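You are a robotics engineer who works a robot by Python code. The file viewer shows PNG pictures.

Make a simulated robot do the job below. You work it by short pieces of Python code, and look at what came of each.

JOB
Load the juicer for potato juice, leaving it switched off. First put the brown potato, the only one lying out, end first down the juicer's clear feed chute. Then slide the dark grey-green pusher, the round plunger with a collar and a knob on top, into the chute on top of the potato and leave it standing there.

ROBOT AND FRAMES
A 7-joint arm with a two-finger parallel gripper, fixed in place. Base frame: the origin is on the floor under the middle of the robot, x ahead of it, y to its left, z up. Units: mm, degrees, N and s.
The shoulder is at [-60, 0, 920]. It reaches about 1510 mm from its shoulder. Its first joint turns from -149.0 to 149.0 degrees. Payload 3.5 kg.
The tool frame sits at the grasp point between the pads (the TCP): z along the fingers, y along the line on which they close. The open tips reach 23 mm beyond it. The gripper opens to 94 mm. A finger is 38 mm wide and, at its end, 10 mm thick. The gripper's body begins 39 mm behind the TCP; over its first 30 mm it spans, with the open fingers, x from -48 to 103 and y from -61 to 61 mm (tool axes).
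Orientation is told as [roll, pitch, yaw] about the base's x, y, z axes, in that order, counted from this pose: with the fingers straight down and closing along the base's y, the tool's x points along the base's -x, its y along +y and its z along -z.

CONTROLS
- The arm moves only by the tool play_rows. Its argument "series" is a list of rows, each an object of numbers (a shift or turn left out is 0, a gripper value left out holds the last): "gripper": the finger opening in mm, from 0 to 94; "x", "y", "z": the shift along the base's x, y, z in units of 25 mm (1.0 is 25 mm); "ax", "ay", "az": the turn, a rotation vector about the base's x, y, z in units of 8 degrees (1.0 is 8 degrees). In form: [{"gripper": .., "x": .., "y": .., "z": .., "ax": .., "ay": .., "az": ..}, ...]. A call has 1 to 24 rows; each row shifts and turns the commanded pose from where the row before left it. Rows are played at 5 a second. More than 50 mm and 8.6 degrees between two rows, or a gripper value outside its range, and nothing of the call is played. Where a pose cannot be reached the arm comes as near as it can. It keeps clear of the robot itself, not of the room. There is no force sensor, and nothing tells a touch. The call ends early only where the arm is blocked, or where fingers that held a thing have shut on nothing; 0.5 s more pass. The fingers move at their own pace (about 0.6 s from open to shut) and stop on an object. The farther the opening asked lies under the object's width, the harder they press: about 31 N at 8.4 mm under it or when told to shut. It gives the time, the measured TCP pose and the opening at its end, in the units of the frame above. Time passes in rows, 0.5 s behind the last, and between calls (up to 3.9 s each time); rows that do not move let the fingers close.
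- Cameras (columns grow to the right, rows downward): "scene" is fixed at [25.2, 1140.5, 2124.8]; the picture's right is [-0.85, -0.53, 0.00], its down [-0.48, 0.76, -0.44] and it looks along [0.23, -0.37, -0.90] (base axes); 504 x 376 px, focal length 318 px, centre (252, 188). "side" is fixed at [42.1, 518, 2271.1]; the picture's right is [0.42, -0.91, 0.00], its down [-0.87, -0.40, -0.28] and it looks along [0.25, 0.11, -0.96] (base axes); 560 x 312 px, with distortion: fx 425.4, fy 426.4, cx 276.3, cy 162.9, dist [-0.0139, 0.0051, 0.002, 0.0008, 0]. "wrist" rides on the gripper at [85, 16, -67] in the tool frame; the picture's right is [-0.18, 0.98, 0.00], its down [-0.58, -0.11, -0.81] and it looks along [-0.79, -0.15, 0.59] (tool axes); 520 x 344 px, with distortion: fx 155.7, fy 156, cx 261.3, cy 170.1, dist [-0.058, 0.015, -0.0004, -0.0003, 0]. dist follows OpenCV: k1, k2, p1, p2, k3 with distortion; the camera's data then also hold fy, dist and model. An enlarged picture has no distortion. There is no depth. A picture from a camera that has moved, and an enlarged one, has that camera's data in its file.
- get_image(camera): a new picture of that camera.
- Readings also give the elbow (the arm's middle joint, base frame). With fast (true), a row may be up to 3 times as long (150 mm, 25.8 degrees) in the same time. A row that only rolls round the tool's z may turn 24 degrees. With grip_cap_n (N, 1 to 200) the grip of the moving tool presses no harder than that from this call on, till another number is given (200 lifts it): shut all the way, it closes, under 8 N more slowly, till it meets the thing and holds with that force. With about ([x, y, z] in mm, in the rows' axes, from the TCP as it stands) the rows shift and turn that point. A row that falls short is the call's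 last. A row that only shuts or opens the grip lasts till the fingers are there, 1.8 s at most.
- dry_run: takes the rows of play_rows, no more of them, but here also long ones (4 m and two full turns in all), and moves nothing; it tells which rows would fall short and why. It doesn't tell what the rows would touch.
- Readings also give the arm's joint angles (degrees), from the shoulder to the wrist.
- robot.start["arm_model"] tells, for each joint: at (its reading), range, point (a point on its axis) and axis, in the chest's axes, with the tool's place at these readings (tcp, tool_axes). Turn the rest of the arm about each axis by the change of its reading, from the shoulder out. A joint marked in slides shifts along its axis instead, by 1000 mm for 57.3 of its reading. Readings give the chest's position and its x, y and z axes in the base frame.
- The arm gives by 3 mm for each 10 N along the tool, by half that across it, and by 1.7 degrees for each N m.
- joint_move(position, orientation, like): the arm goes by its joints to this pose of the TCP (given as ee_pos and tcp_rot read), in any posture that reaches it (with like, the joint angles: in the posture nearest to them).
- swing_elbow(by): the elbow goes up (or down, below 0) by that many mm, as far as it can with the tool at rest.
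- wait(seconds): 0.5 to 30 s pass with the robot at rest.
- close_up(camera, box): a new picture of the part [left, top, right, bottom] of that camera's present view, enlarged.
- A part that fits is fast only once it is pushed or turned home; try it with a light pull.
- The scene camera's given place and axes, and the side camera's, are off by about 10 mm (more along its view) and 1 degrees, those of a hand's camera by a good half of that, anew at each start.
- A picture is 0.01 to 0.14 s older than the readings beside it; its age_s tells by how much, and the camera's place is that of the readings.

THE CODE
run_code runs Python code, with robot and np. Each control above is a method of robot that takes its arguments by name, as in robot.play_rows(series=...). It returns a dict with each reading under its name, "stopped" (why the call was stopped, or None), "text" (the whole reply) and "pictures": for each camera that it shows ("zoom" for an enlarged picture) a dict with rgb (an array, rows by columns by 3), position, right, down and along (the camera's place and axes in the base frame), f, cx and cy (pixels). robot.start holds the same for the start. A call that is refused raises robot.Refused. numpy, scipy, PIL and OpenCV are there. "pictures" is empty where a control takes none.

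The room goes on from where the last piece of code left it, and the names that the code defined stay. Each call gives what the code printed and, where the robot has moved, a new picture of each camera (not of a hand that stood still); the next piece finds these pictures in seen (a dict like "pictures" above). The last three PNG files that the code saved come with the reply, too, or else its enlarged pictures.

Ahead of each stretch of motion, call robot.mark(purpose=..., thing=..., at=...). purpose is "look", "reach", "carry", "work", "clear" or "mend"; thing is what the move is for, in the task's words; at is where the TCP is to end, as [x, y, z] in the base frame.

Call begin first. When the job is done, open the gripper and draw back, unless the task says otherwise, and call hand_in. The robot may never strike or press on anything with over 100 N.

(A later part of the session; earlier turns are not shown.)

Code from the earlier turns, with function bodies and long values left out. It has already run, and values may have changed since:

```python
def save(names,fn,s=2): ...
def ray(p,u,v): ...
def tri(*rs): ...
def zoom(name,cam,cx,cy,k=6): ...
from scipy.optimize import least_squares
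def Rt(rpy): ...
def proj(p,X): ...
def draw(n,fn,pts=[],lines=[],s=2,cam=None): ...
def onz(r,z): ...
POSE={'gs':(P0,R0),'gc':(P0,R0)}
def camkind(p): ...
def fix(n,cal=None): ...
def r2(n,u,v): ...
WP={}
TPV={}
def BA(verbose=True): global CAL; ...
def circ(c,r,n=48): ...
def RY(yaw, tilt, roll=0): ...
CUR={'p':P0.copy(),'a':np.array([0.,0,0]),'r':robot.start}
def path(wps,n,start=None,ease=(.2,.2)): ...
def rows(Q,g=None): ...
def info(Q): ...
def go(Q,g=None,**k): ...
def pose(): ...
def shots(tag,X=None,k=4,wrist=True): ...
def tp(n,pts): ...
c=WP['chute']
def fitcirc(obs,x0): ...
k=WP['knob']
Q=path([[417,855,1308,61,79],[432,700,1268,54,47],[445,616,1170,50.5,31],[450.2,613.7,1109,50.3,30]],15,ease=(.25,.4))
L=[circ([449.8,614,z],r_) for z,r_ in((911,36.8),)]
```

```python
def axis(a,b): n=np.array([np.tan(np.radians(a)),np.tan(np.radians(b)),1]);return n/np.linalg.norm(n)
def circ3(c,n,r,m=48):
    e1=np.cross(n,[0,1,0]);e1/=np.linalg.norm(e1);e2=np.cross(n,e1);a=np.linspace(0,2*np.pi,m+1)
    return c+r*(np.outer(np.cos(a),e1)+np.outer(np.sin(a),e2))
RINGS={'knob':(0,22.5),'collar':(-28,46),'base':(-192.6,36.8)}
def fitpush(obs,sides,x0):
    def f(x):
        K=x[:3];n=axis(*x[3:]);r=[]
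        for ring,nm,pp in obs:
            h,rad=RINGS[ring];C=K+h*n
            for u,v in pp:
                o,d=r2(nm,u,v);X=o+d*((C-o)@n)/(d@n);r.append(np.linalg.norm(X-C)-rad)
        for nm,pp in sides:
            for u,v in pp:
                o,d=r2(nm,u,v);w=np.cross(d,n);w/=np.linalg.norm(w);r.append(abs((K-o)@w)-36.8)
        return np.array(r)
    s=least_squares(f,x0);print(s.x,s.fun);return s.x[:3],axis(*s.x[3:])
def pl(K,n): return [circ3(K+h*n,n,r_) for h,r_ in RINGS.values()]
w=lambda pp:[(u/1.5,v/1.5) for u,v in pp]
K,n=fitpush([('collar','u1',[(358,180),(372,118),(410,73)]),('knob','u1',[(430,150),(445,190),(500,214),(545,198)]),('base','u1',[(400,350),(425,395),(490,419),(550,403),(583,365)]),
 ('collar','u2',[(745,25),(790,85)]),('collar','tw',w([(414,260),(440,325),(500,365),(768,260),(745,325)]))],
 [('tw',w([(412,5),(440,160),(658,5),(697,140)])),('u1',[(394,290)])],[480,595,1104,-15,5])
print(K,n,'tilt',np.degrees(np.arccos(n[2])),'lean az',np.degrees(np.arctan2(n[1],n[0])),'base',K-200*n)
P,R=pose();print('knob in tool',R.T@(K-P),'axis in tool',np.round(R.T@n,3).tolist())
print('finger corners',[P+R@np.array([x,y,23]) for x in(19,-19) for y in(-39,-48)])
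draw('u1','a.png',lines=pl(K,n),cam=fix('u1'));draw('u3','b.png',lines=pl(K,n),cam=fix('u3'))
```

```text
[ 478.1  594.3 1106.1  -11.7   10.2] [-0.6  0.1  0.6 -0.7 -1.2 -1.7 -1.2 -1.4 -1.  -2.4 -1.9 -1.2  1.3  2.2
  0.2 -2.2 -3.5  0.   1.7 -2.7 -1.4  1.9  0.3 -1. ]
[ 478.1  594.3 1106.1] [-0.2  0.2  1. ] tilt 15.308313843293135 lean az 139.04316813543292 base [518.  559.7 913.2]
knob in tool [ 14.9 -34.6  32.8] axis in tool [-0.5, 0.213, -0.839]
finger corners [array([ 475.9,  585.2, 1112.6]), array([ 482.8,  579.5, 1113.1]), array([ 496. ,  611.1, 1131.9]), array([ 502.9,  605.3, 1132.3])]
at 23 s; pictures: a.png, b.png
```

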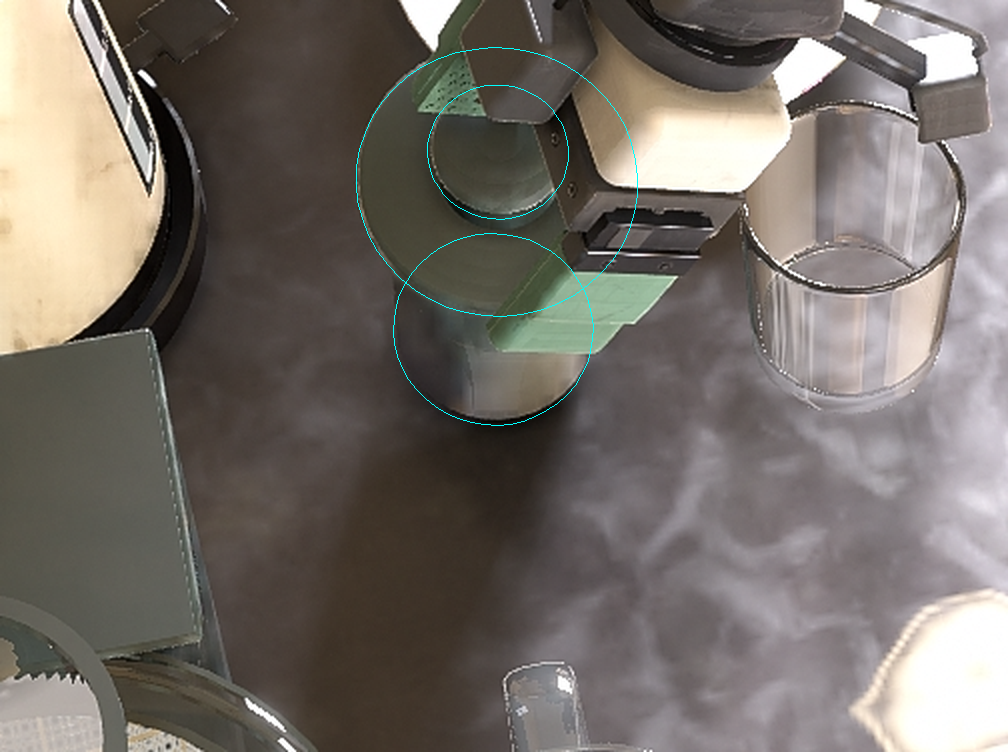

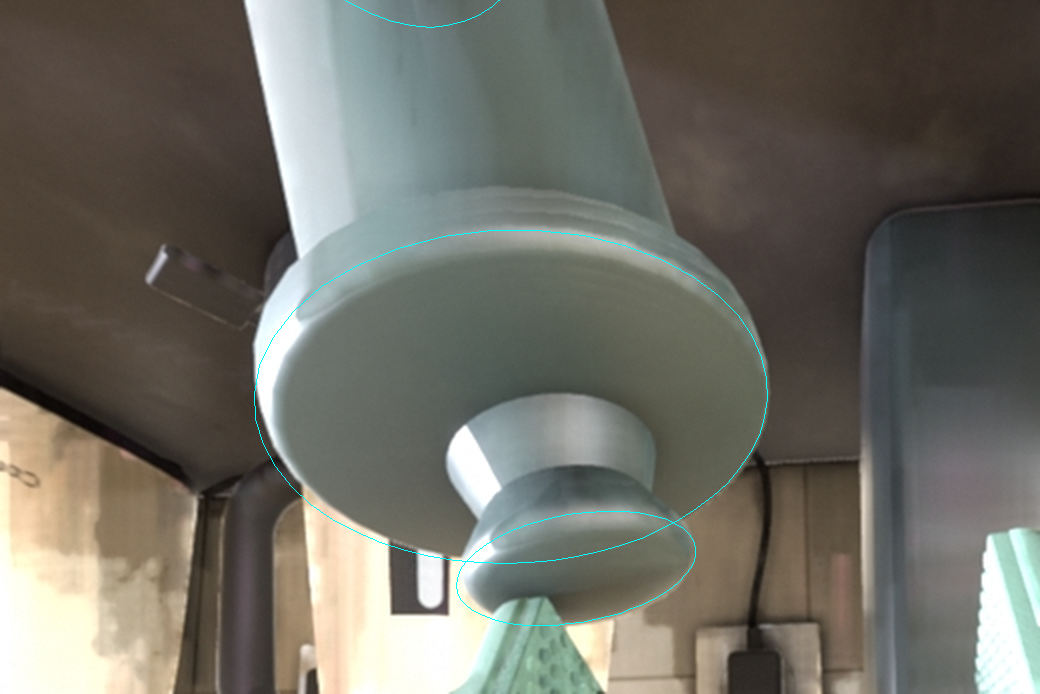

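```python
P,R=pose();rp=CUR['r']['tcp_rot']
CUR['p']=P.copy();CUR['a']=np.array([rp[2],-rp[1],rp[0]])
dl=-n[:2]/np.linalg.norm(n[:2])
ss=np.array([0,2,7,14,22,30,38,44,48,50.]);pre=np.array([0,1.5,2,2,2,2,2,2,2,2])
Q=np.array([[*(P[:2]+dl*s),P[2]+np.sqrt(209.1**2-(14.7-s)**2)-208.58-p_,*CUR['a']] for s,p_ in zip(ss,pre)])
print(Q)
robot.mark(purpose='mend',thing='dark grey-green pusher',at=[float(a) for a in Q[-1,:3]])
r=go(Q,78)
shots('v',X=np.array([515,562,1050]),k=5)
L=pl(np.array([519,559.4,1104]),np.array([0,0,1.]))
draw('vw','c.png',lines=L,cam=fix('vw'),s=3);draw('vc','b.png',lines=L,cam=fix('vc'));draw('vs','a.png',lines=L,cam=fix('vs'))
```

```text
[[ 447.7  614.7 1140.    52.1   30.4   -3.5]
 [ 449.2  613.4 1138.6   52.1   30.4   -3.5]
 [ 453.   610.1 1138.4   52.1   30.4   -3.5]
 [ 458.3  605.5 1138.5   52.1   30.4   -3.5]
 [ 464.3  600.3 1138.4   52.1   30.4   -3.5]
 [ 470.4  595.  1138.    52.1   30.4   -3.5]
 [ 476.4  589.8 1137.2   52.1   30.4   -3.5]
 [ 480.9  585.9 1136.5   52.1   30.4   -3.5]
 [ 483.9  583.2 1135.9   52.1   30.4   -3.5]
 [ 485.5  581.9 1135.5   52.1   30.4   -3.5]]
clock: 25.0
ee_pos: [486.2, 581.3, 1138.9]
tcp_rot: [-3.1, -30.6, 51.9]
gripper_width: 77.8
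joint angles: [-46.8, 117.4, 6.5, 8.4, -0.4, -86.6, -4.3]
elbow: [364.5, 454.7, 1238.8]
joints allow a turn about the tool's z of: [170.0, -160.0]
chest position: [-60.1, 1.1, 919.0]
chest axes: [[1.0, 0.0, 0.0004], [0.0, 1.0, -0.0009], [-0.0004, 0.0009, 1.0]]
cmd [ 485.5  581.9 1135.5   52.1   30.4   -3.5] stopped None
at 25 s; pictures: scene, wrist, side, c.png, b.png, a.png
```

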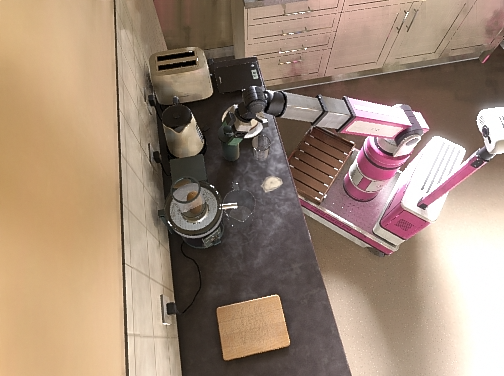

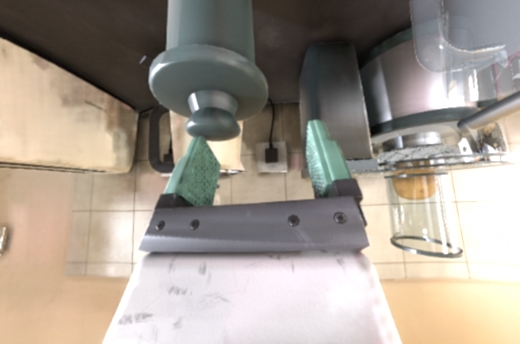

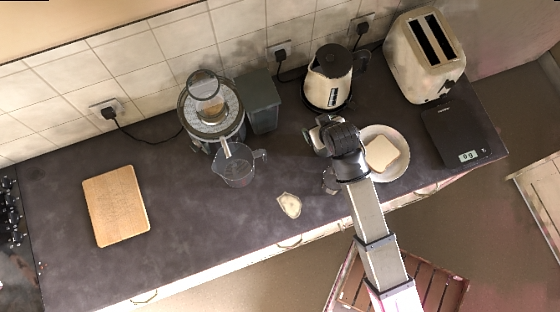

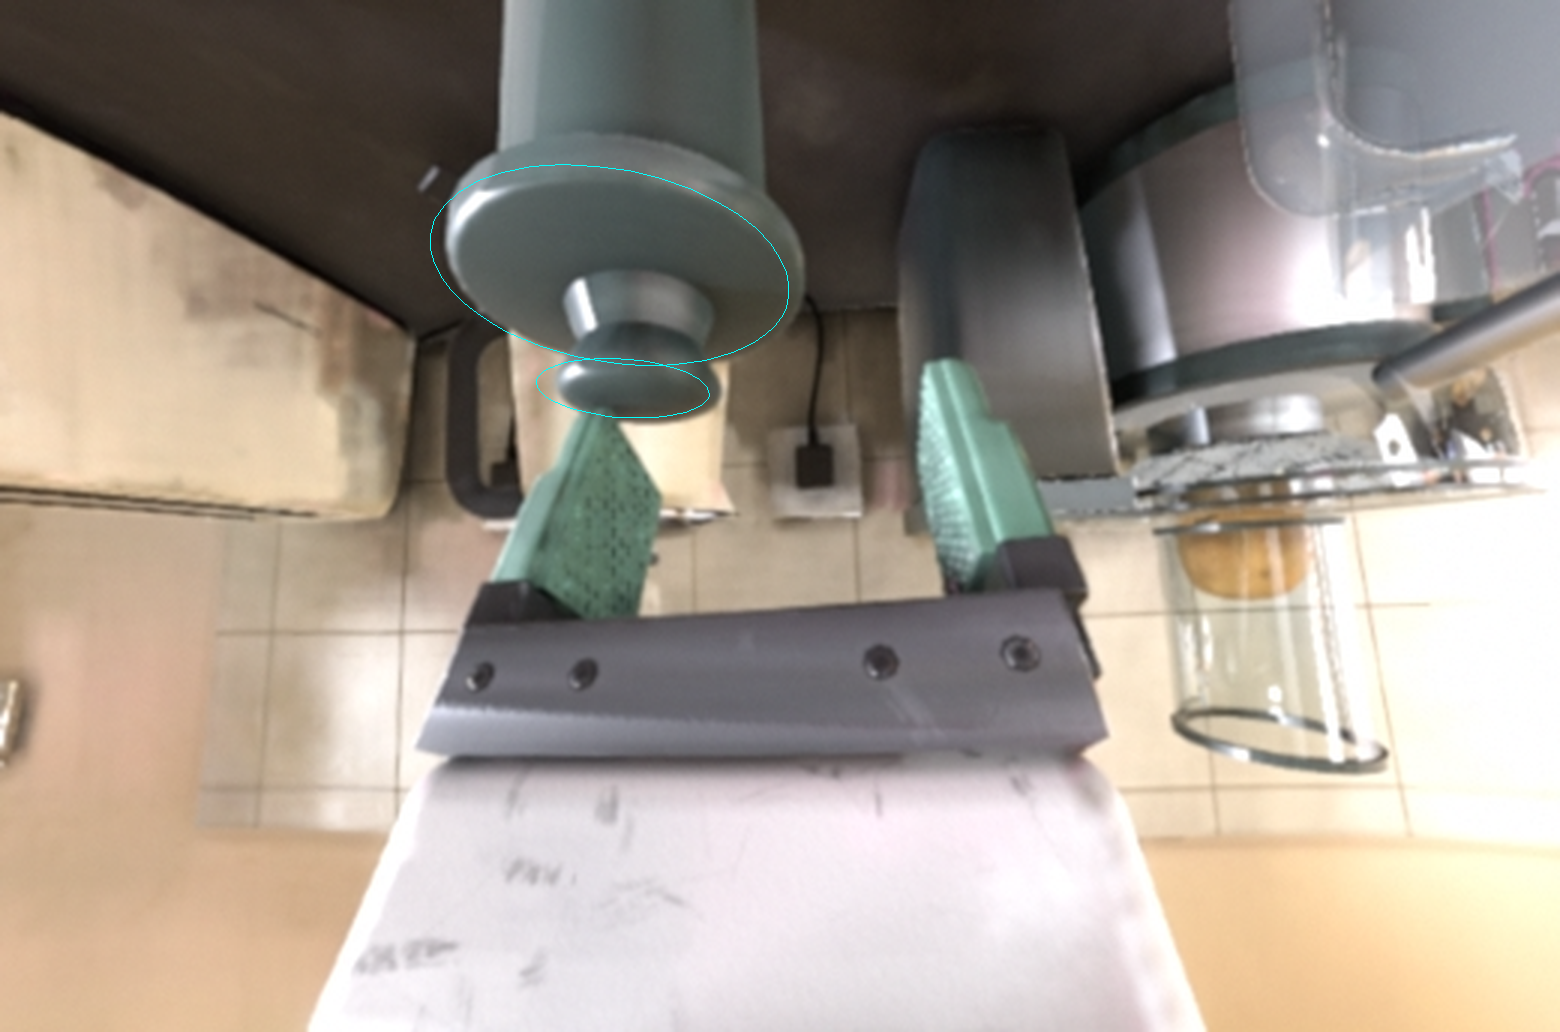

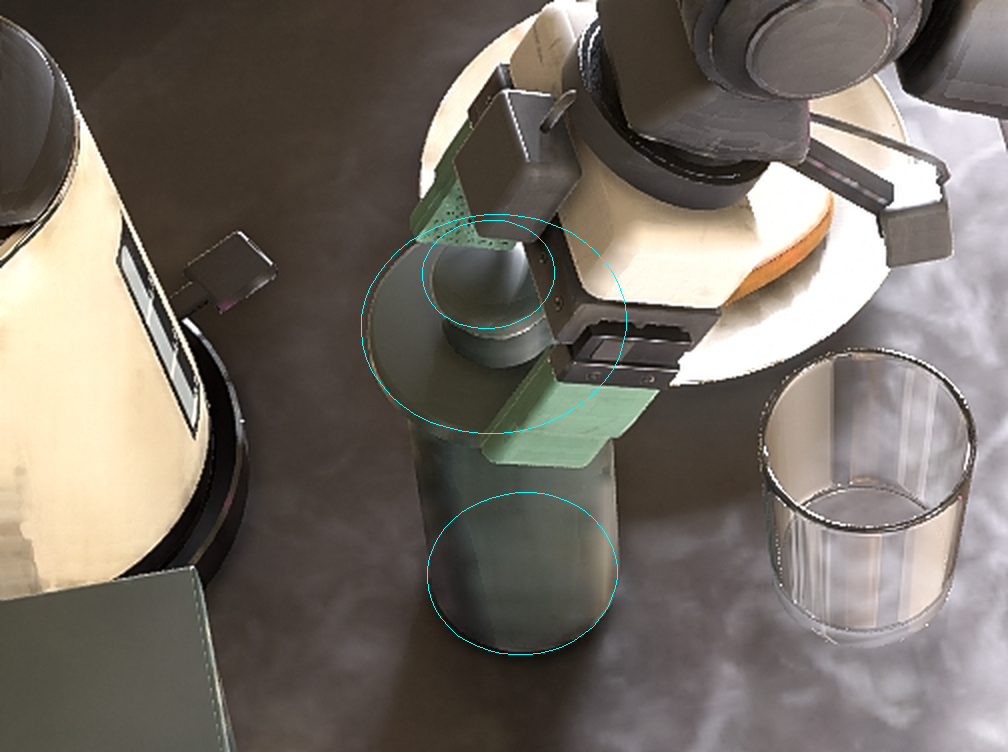

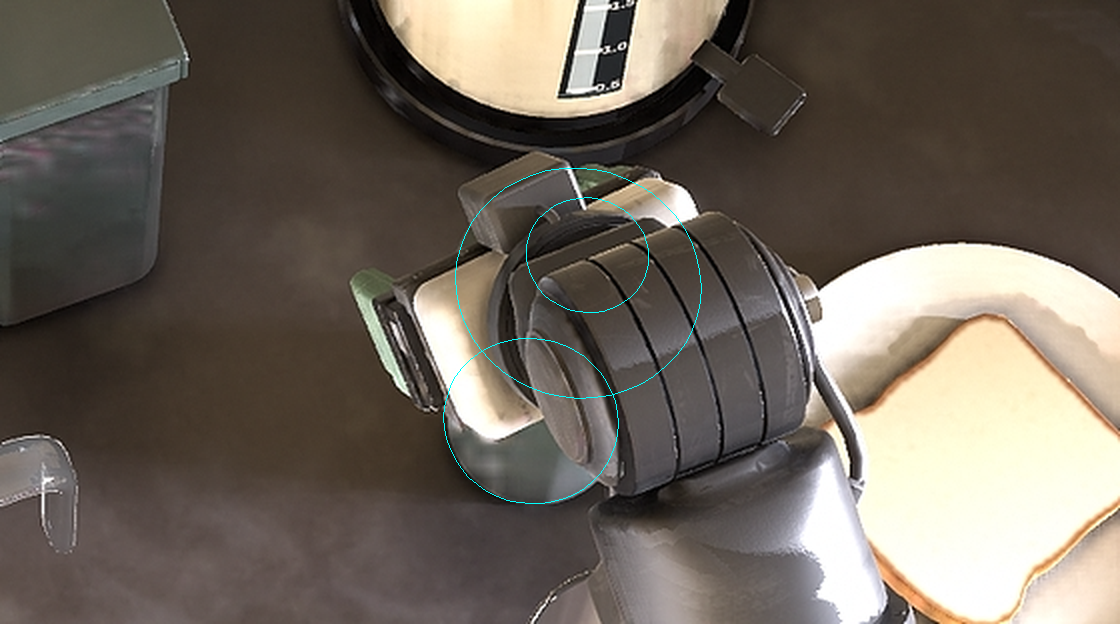

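```python
robot.mark(purpose='mend',thing='dark grey-green pusher',at=[519,559.5,1147])
Q=path([[486.5,581,1147,52,30.3,-2.5],[502,570,1151,51.5,30.1,-1],[519,559.7,1147,51,30,0]],6,ease=(.3,.3))
print(Q)
r=go(Q,[78,78,82,86,86,86])
shots('w',X=np.array([515,562,1050]),k=5)
draw('ww','c.png',lines=L,cam=fix('ww'),s=3);draw('wc','b.png',tp('wc',[TPV[k] for k in('sb1','sb2','sb4')]),lines=L,cam=fix('wc'));draw('ws','a.png',lines=L,cam=fix('ws'))
```

```text
[[ 485.5  581.9 1135.5   52.1   30.4   -3.5]
 [ 485.6  581.8 1139.5   52.1   30.4   -3.2]
 [ 488.3  579.7 1148.5   51.9   30.3   -2.1]
 [ 497.4  573.1 1150.7   51.6   30.1   -1.3]
 [ 507.1  566.8 1150.6   51.3   30.1   -0.6]
 [ 515.8  561.5 1148.4   51.1   30.    -0.1]
 [ 519.   559.7 1147.    51.    30.     0. ]]
clock: 27.2
ee_pos: [518.8, 561.2, 1148.4]
tcp_rot: [0.9, -30.0, 50.5]
gripper_width: 85.7
joint angles: [-43.0, 117.7, 6.9, 8.8, 4.7, -88.1, -6.5]
elbow: [399.5, 429.4, 1254.2]
joints allow a turn about the tool's z of: [170.0, -160.0]
chest position: [-60.0, 1.2, 919.0]
chest axes: [[1.0, 0.0, 0.0004], [0.0, 1.0, -0.001], [-0.0004, 0.001, 1.0]]
cmd [ 519.   559.7 1147.    51.    30.     0. ] stopped None
at 27 s; pictures: scene, wrist, side, c.png, b.png, a.png
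```

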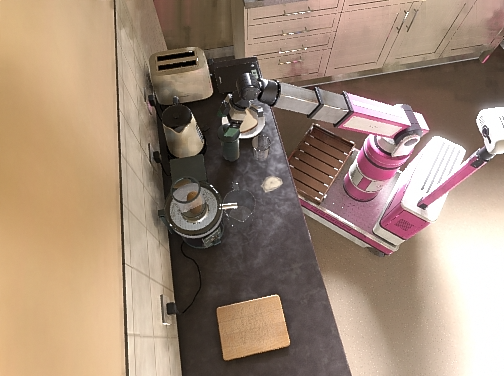

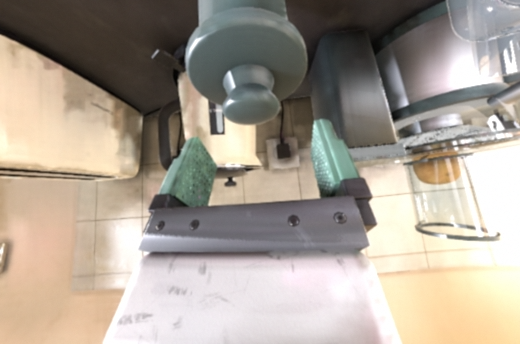

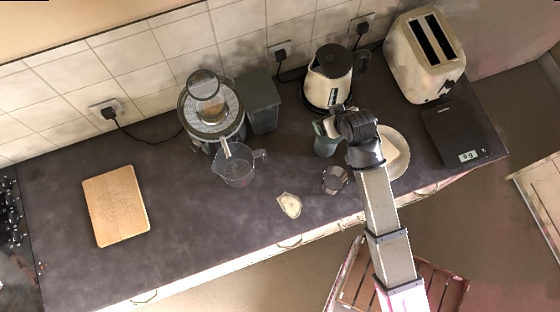

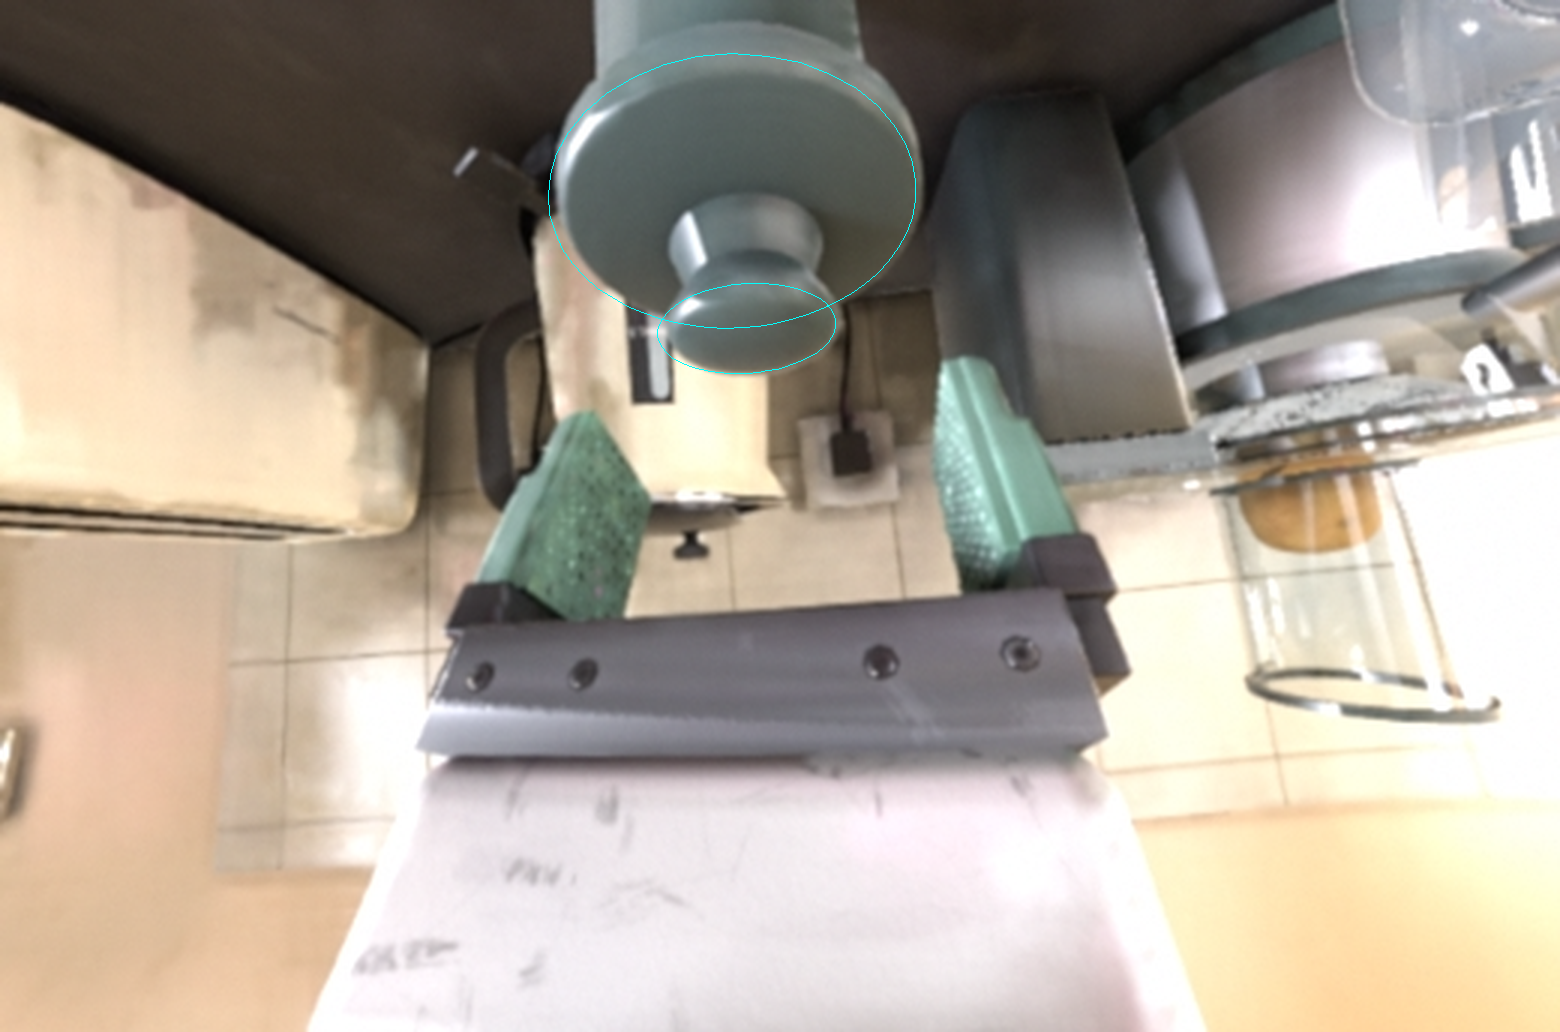

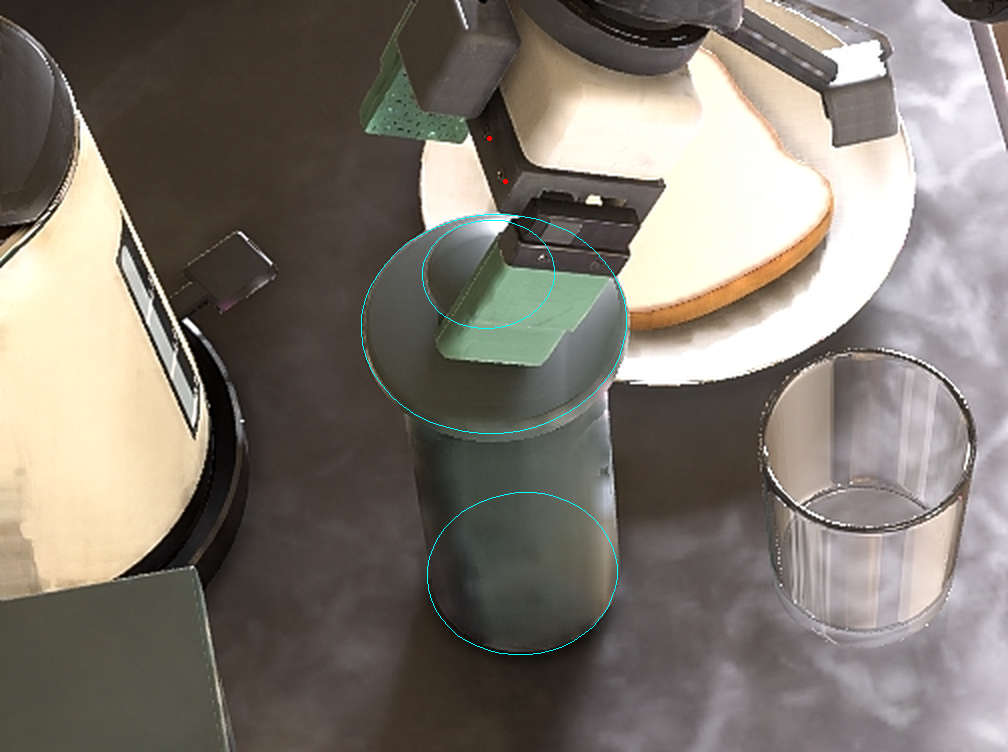

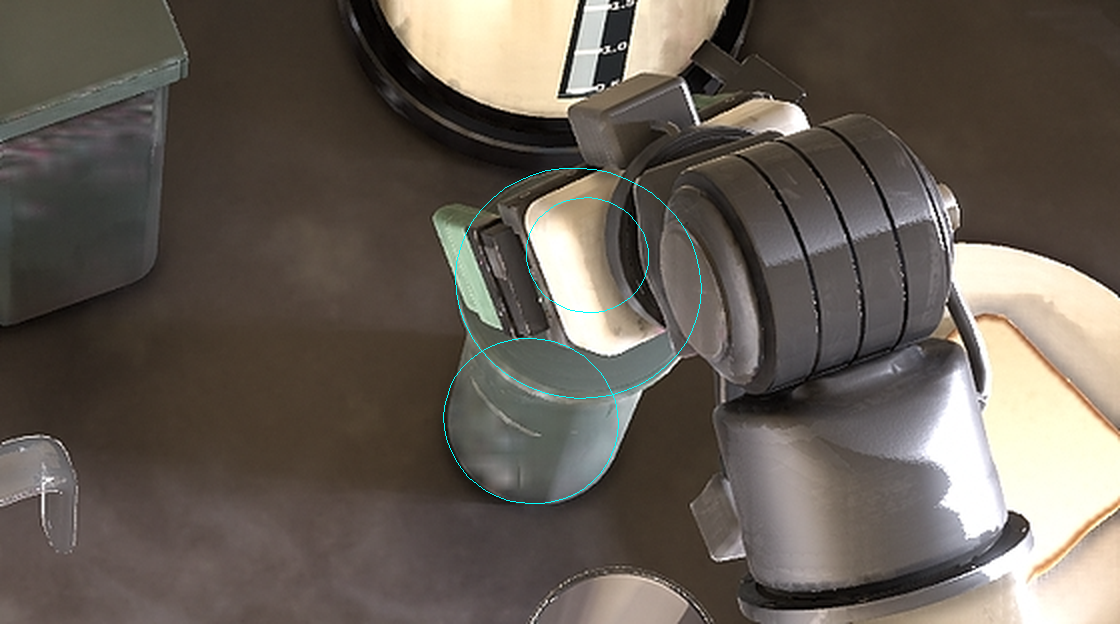

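```python
robot.mark(purpose='reach',thing='dark grey-green pusher',at=[518.5,559,1109])
Q=path([[518.2,559.2,1108.5,51.3,30,-0.7]],4,ease=(.3,.5))
r=go(Q,[86,82,76,70])
shots('x',X=np.array([515,562,1050]),k=5)
L=pl(np.array([518.7,559.2,1104]),np.array([0,0,1.]))
if r['stopped'] is None and np.linalg.norm(pose()[0]-Q[-1,:3])<4:
    r=robot.play_rows(series=[{'gripper':0}]);CUR['r']=r;print(r['text'])
shots('y',X=np.array([515,562,1050]),k=5)
zoom('yz','wrist',245,100,1.72);POSE['yz']=pose()
draw('yz','c.png',lines=L,cam=fix('yz'));draw('yc','b.png',tp('yc',[TPV[k] for k in('sb1','sb2','sb4')]),lines=L,cam=fix('yc'));draw('ys','a.png',lines=L,cam=fix('ys'))
```

```text
clock: 28.3
ee_pos: [518.3, 558.5, 1110.1]
tcp_rot: [0.4, -30.3, 50.6]
gripper_width: 69.7
joint angles: [-43.1, 115.3, 6.4, 8.2, 4.2, -85.4, -6.9]
elbow: [399.7, 429.6, 1217.1]
joints allow a turn about the tool's z of: [180.0, -160.0]
chest position: [-60.1, 1.3, 919.0]
chest axes: [[1.0, 0.0, 0.0004], [0.0, 1.0, -0.001], [-0.0004, 0.001, 1.0]]
cmd [ 518.2  559.2 1108.5   51.3   30.    -0.7] stopped None
clock: 29.5
ee_pos: [519.0, 559.7, 1108.8]
tcp_rot: [0.4, -30.1, 50.7]
gripper_width: 42.8
joint angles: [-43.1, 115.3, 6.4, 8.2, 4.2, -85.5, -6.9]
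elbow: [397.5, 433.4, 1220.3]
joints allow a turn about the tool's z of: [180.0, -160.0]
chest position: [-60.1, 1.2, 919.0]
chest axes: [[1.0, 0.0, 0.0004], [0.0, 1.0, -0.001], [-0.0004, 0.001, 1.0]]
at 30 s; pictures: scene, wrist, side, c.png, b.png, a.png
```

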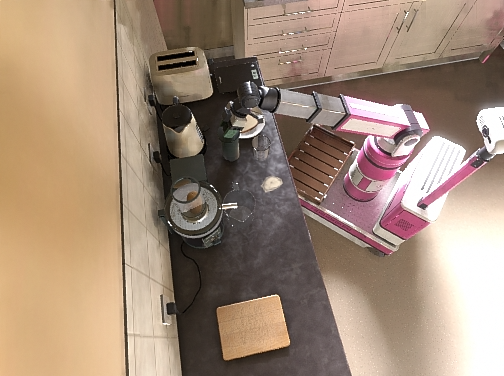

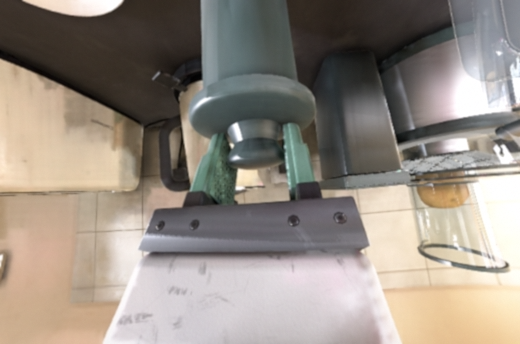

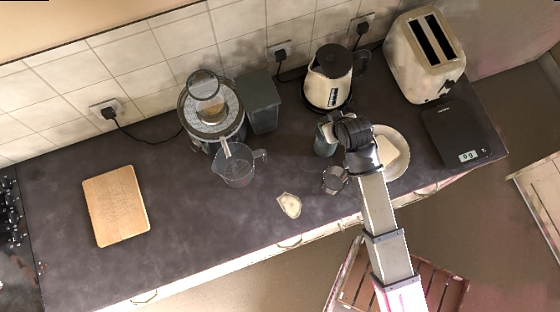

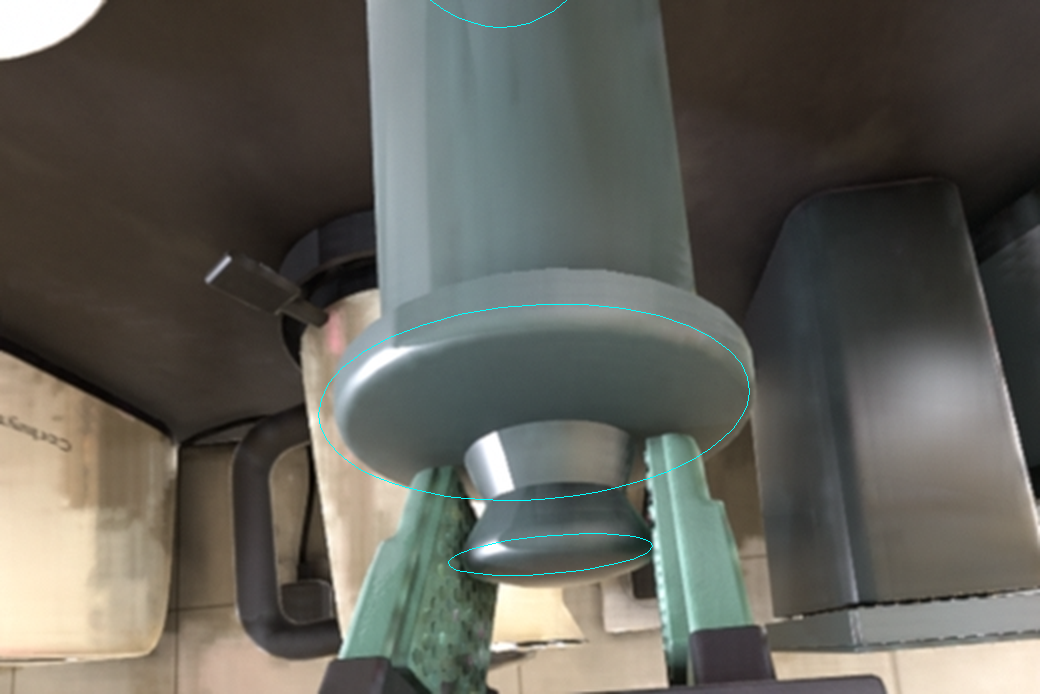

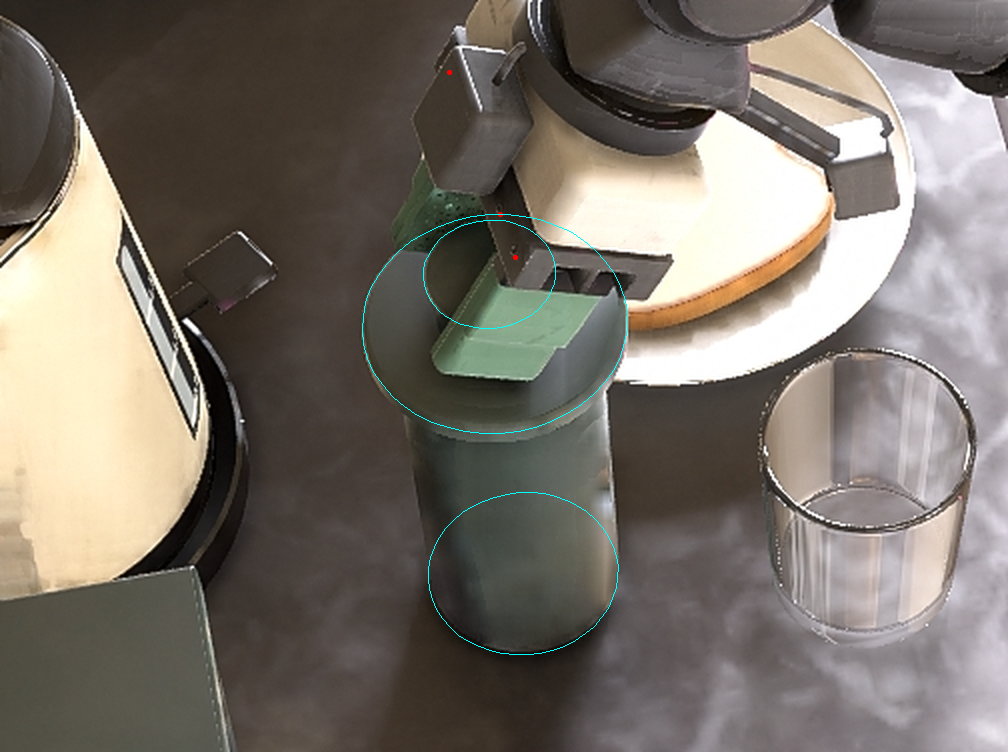

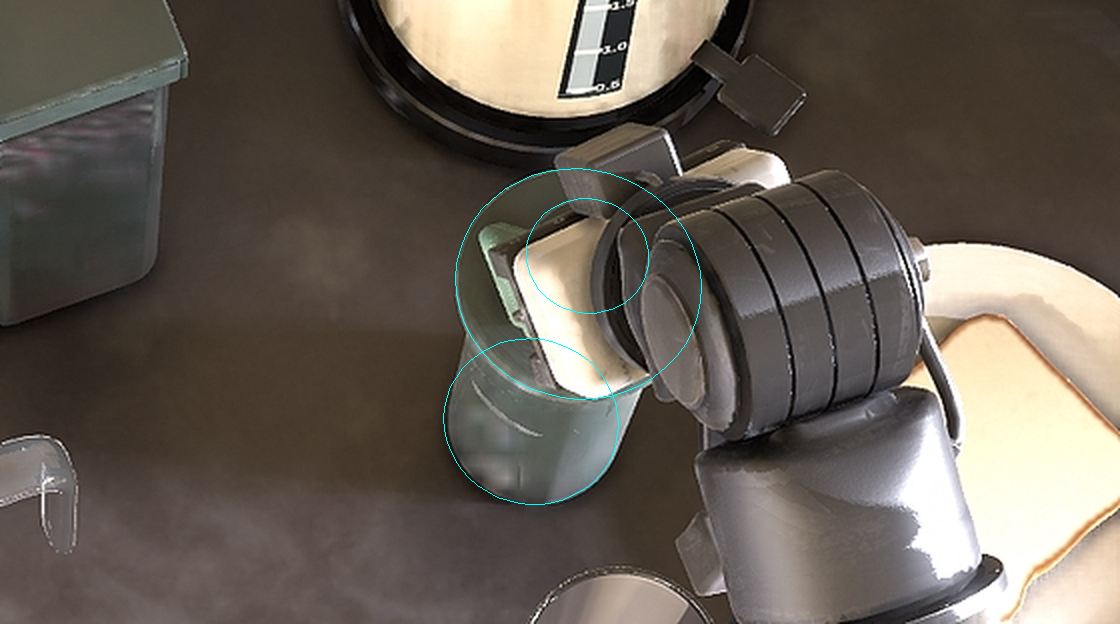

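```python
Pg,Rg=pose()
robot.mark(purpose='carry',thing='dark grey-green pusher',at=[421,901.3,1390])
Q=path([[516,563,1200,51.6,30,-0.7],[492,628,1385,54,30,-0.7],[447,775,1488,59,30,-0.7],[421.3,901,1484,62,30,-0.7]],20,ease=(.25,.35))
info(Q);d=robot.dry_run(series=rows(Q))['text'];print(d)
if 'every row' in d:
    r=go(Q)
    shots('z',X=c+[0,0,70],k=4)
    zoom('zz','wrist',245,100,1.72);POSE['zz']=pose()
    P,R=pose()
    K=P+R@Rg.T@(np.array([518.7,559.2,1104])-Pg);n=R@Rg.T@np.array([0,0,1.]);print(K,np.round(n,4).tolist(),K-200*n)
    c=np.array([420.8,901.3,1266])
    L=pl(K,n)+[circ(c,39.2)]
    draw('zc','b.png',lines=L,cam=fix('zc'));draw('zs','a.png',lines=L,cam=fix('zs'));draw('zz','c.png',lines=L,cam=fix('zz'))
```

```text
max step 41.24640226174056 1.1787310280247794 j6 101.06109543617306
every row is in reach
clock: 34.0
ee_pos: [422.3, 900.6, 1483.9]
tcp_rot: [0.2, -29.9, 61.4]
gripper_width: 42.3
joint angles: [-61.8, 127.5, 17.5, 19.0, 0.1, -97.5, 0.4]
elbow: [346.6, 752.1, 1575.3]
joints allow a turn about the tool's z of: [170.0, -170.0]
chest position: [-61.4, 1.3, 918.8]
chest axes: [[1.0, 0.0, 0.0004], [0.0, 1.0, -0.0016], [-0.0004, 0.0016, 1.0]]
cmd [ 421.3  901.  1484.    62.    30.    -0.7] stopped None
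[ 422.1  900.  1479.1] [-0.001, 0.0045, 1.0] [ 422.3  899.1 1279.1]
at 34 s; pictures: scene, wrist, side, b.png, a.png, c.png
```

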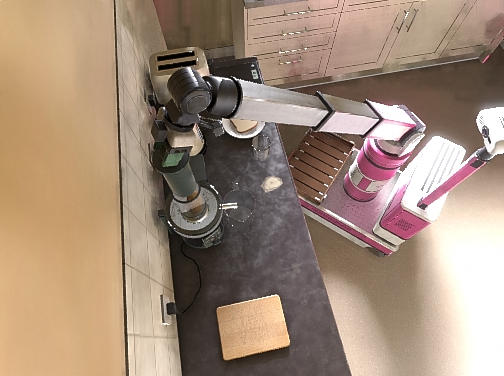

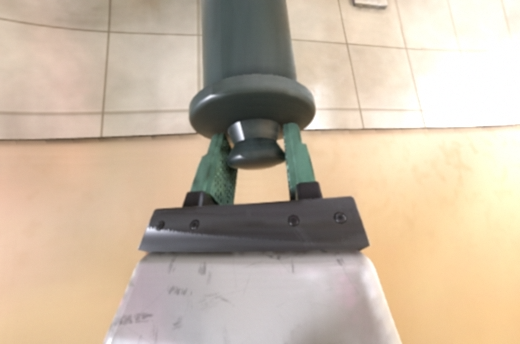

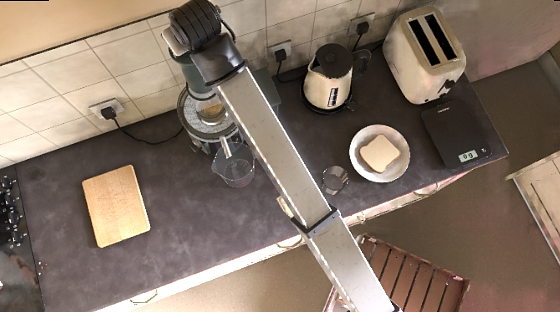

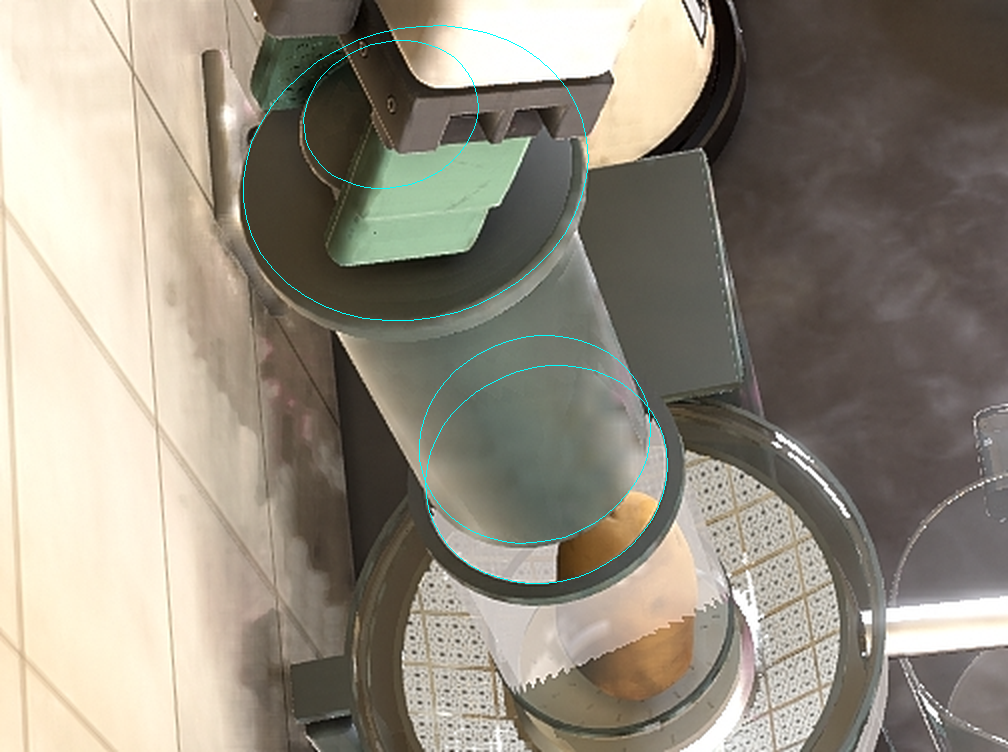

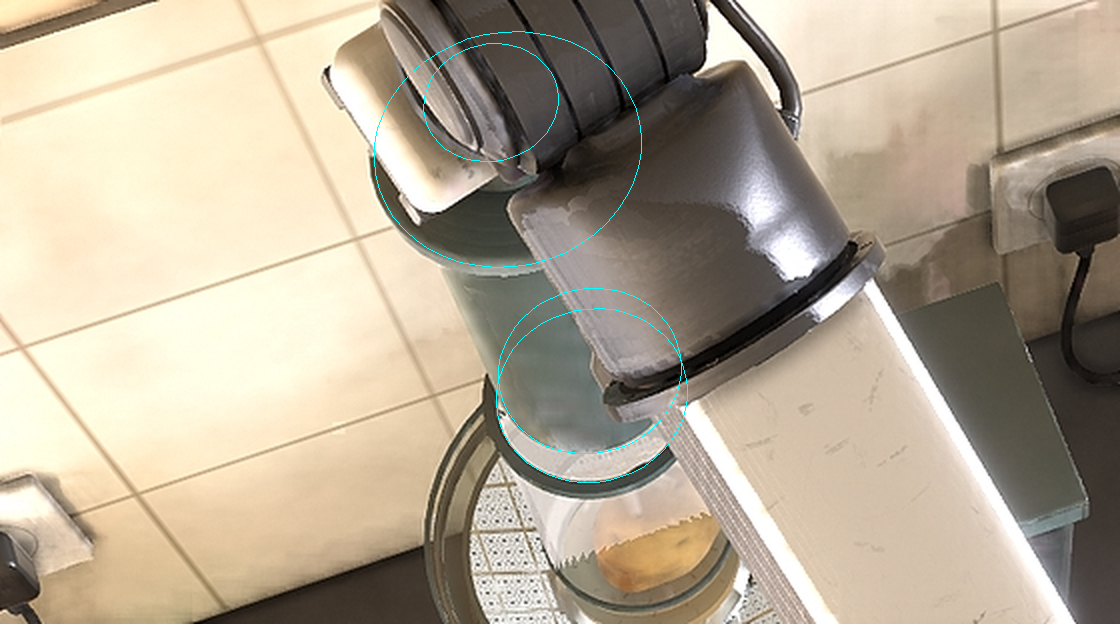

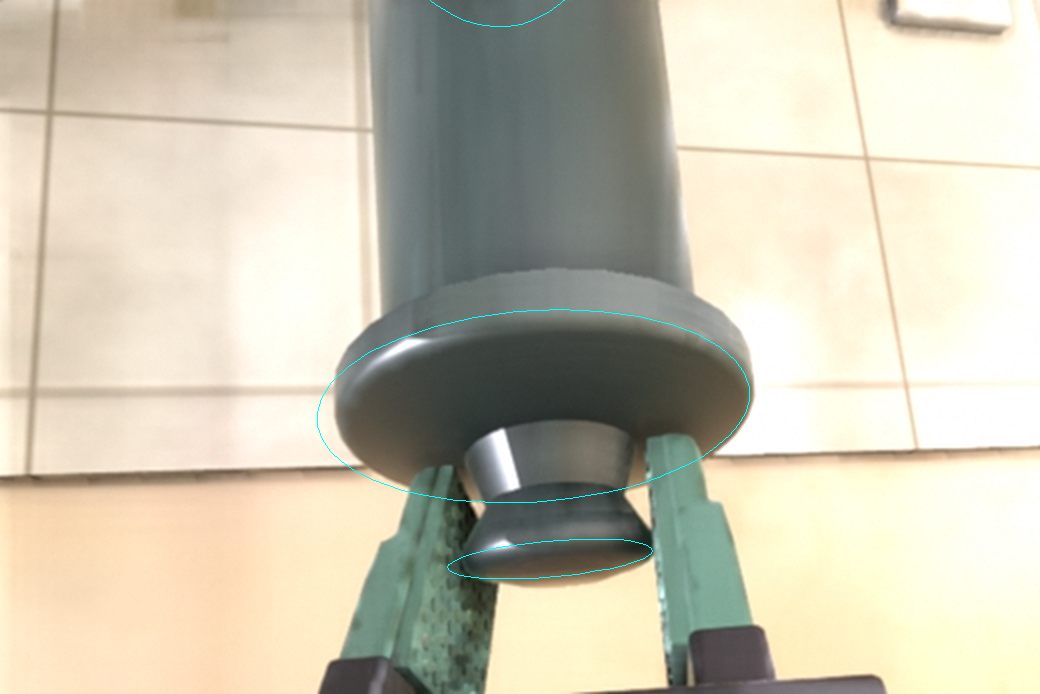

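```python
for cam,nm,full in(('side','A1','S'),('scene','A2','C')):
    u_,v_=proj(fix(full),c+[0,0,25])[0];zoom(nm,cam,u_,v_,6)
L=pl(K,n)[1:]+[circ(c,39.2),circ(c,44.7)]
draw('A1','a.png',lines=L,cam=fix('A1'),s=3);draw('A2','b.png',lines=L,cam=fix('A2'),s=3)
for nm,(u_,v_) in(('tw',(1163,601)),('vw',(1250,598)),('ww',(1315,552))):
    print(nm,tri(r2(nm,u_/1.5,v_/1.5),(c,np.array([0,0,1.]))))
for nm,(u_,v_) in(('vw',(1277,738)),('ww',(1370,695))):
    print('rim',nm,tri(r2(nm,u_/1.5,v_/1.5),(c,np.array([0,0,1.]))))
```

```text
tw (array([ 420.6,  901.3, 1187.2]), [0.2, 0.2])
vw (array([ 420.8,  901.3, 1188. ]), [0.0, 0.0])
ww (array([ 421.3,  901.3, 1186.9]), [0.5, 0.5])
rim vw (array([ 418.9,  901.4, 1268.9]), [1.9, 1.9])
rim ww (array([ 417.4,  901.1, 1268.4]), [3.4, 3.4])
at 34 s; pictures: a.png, b.png
```

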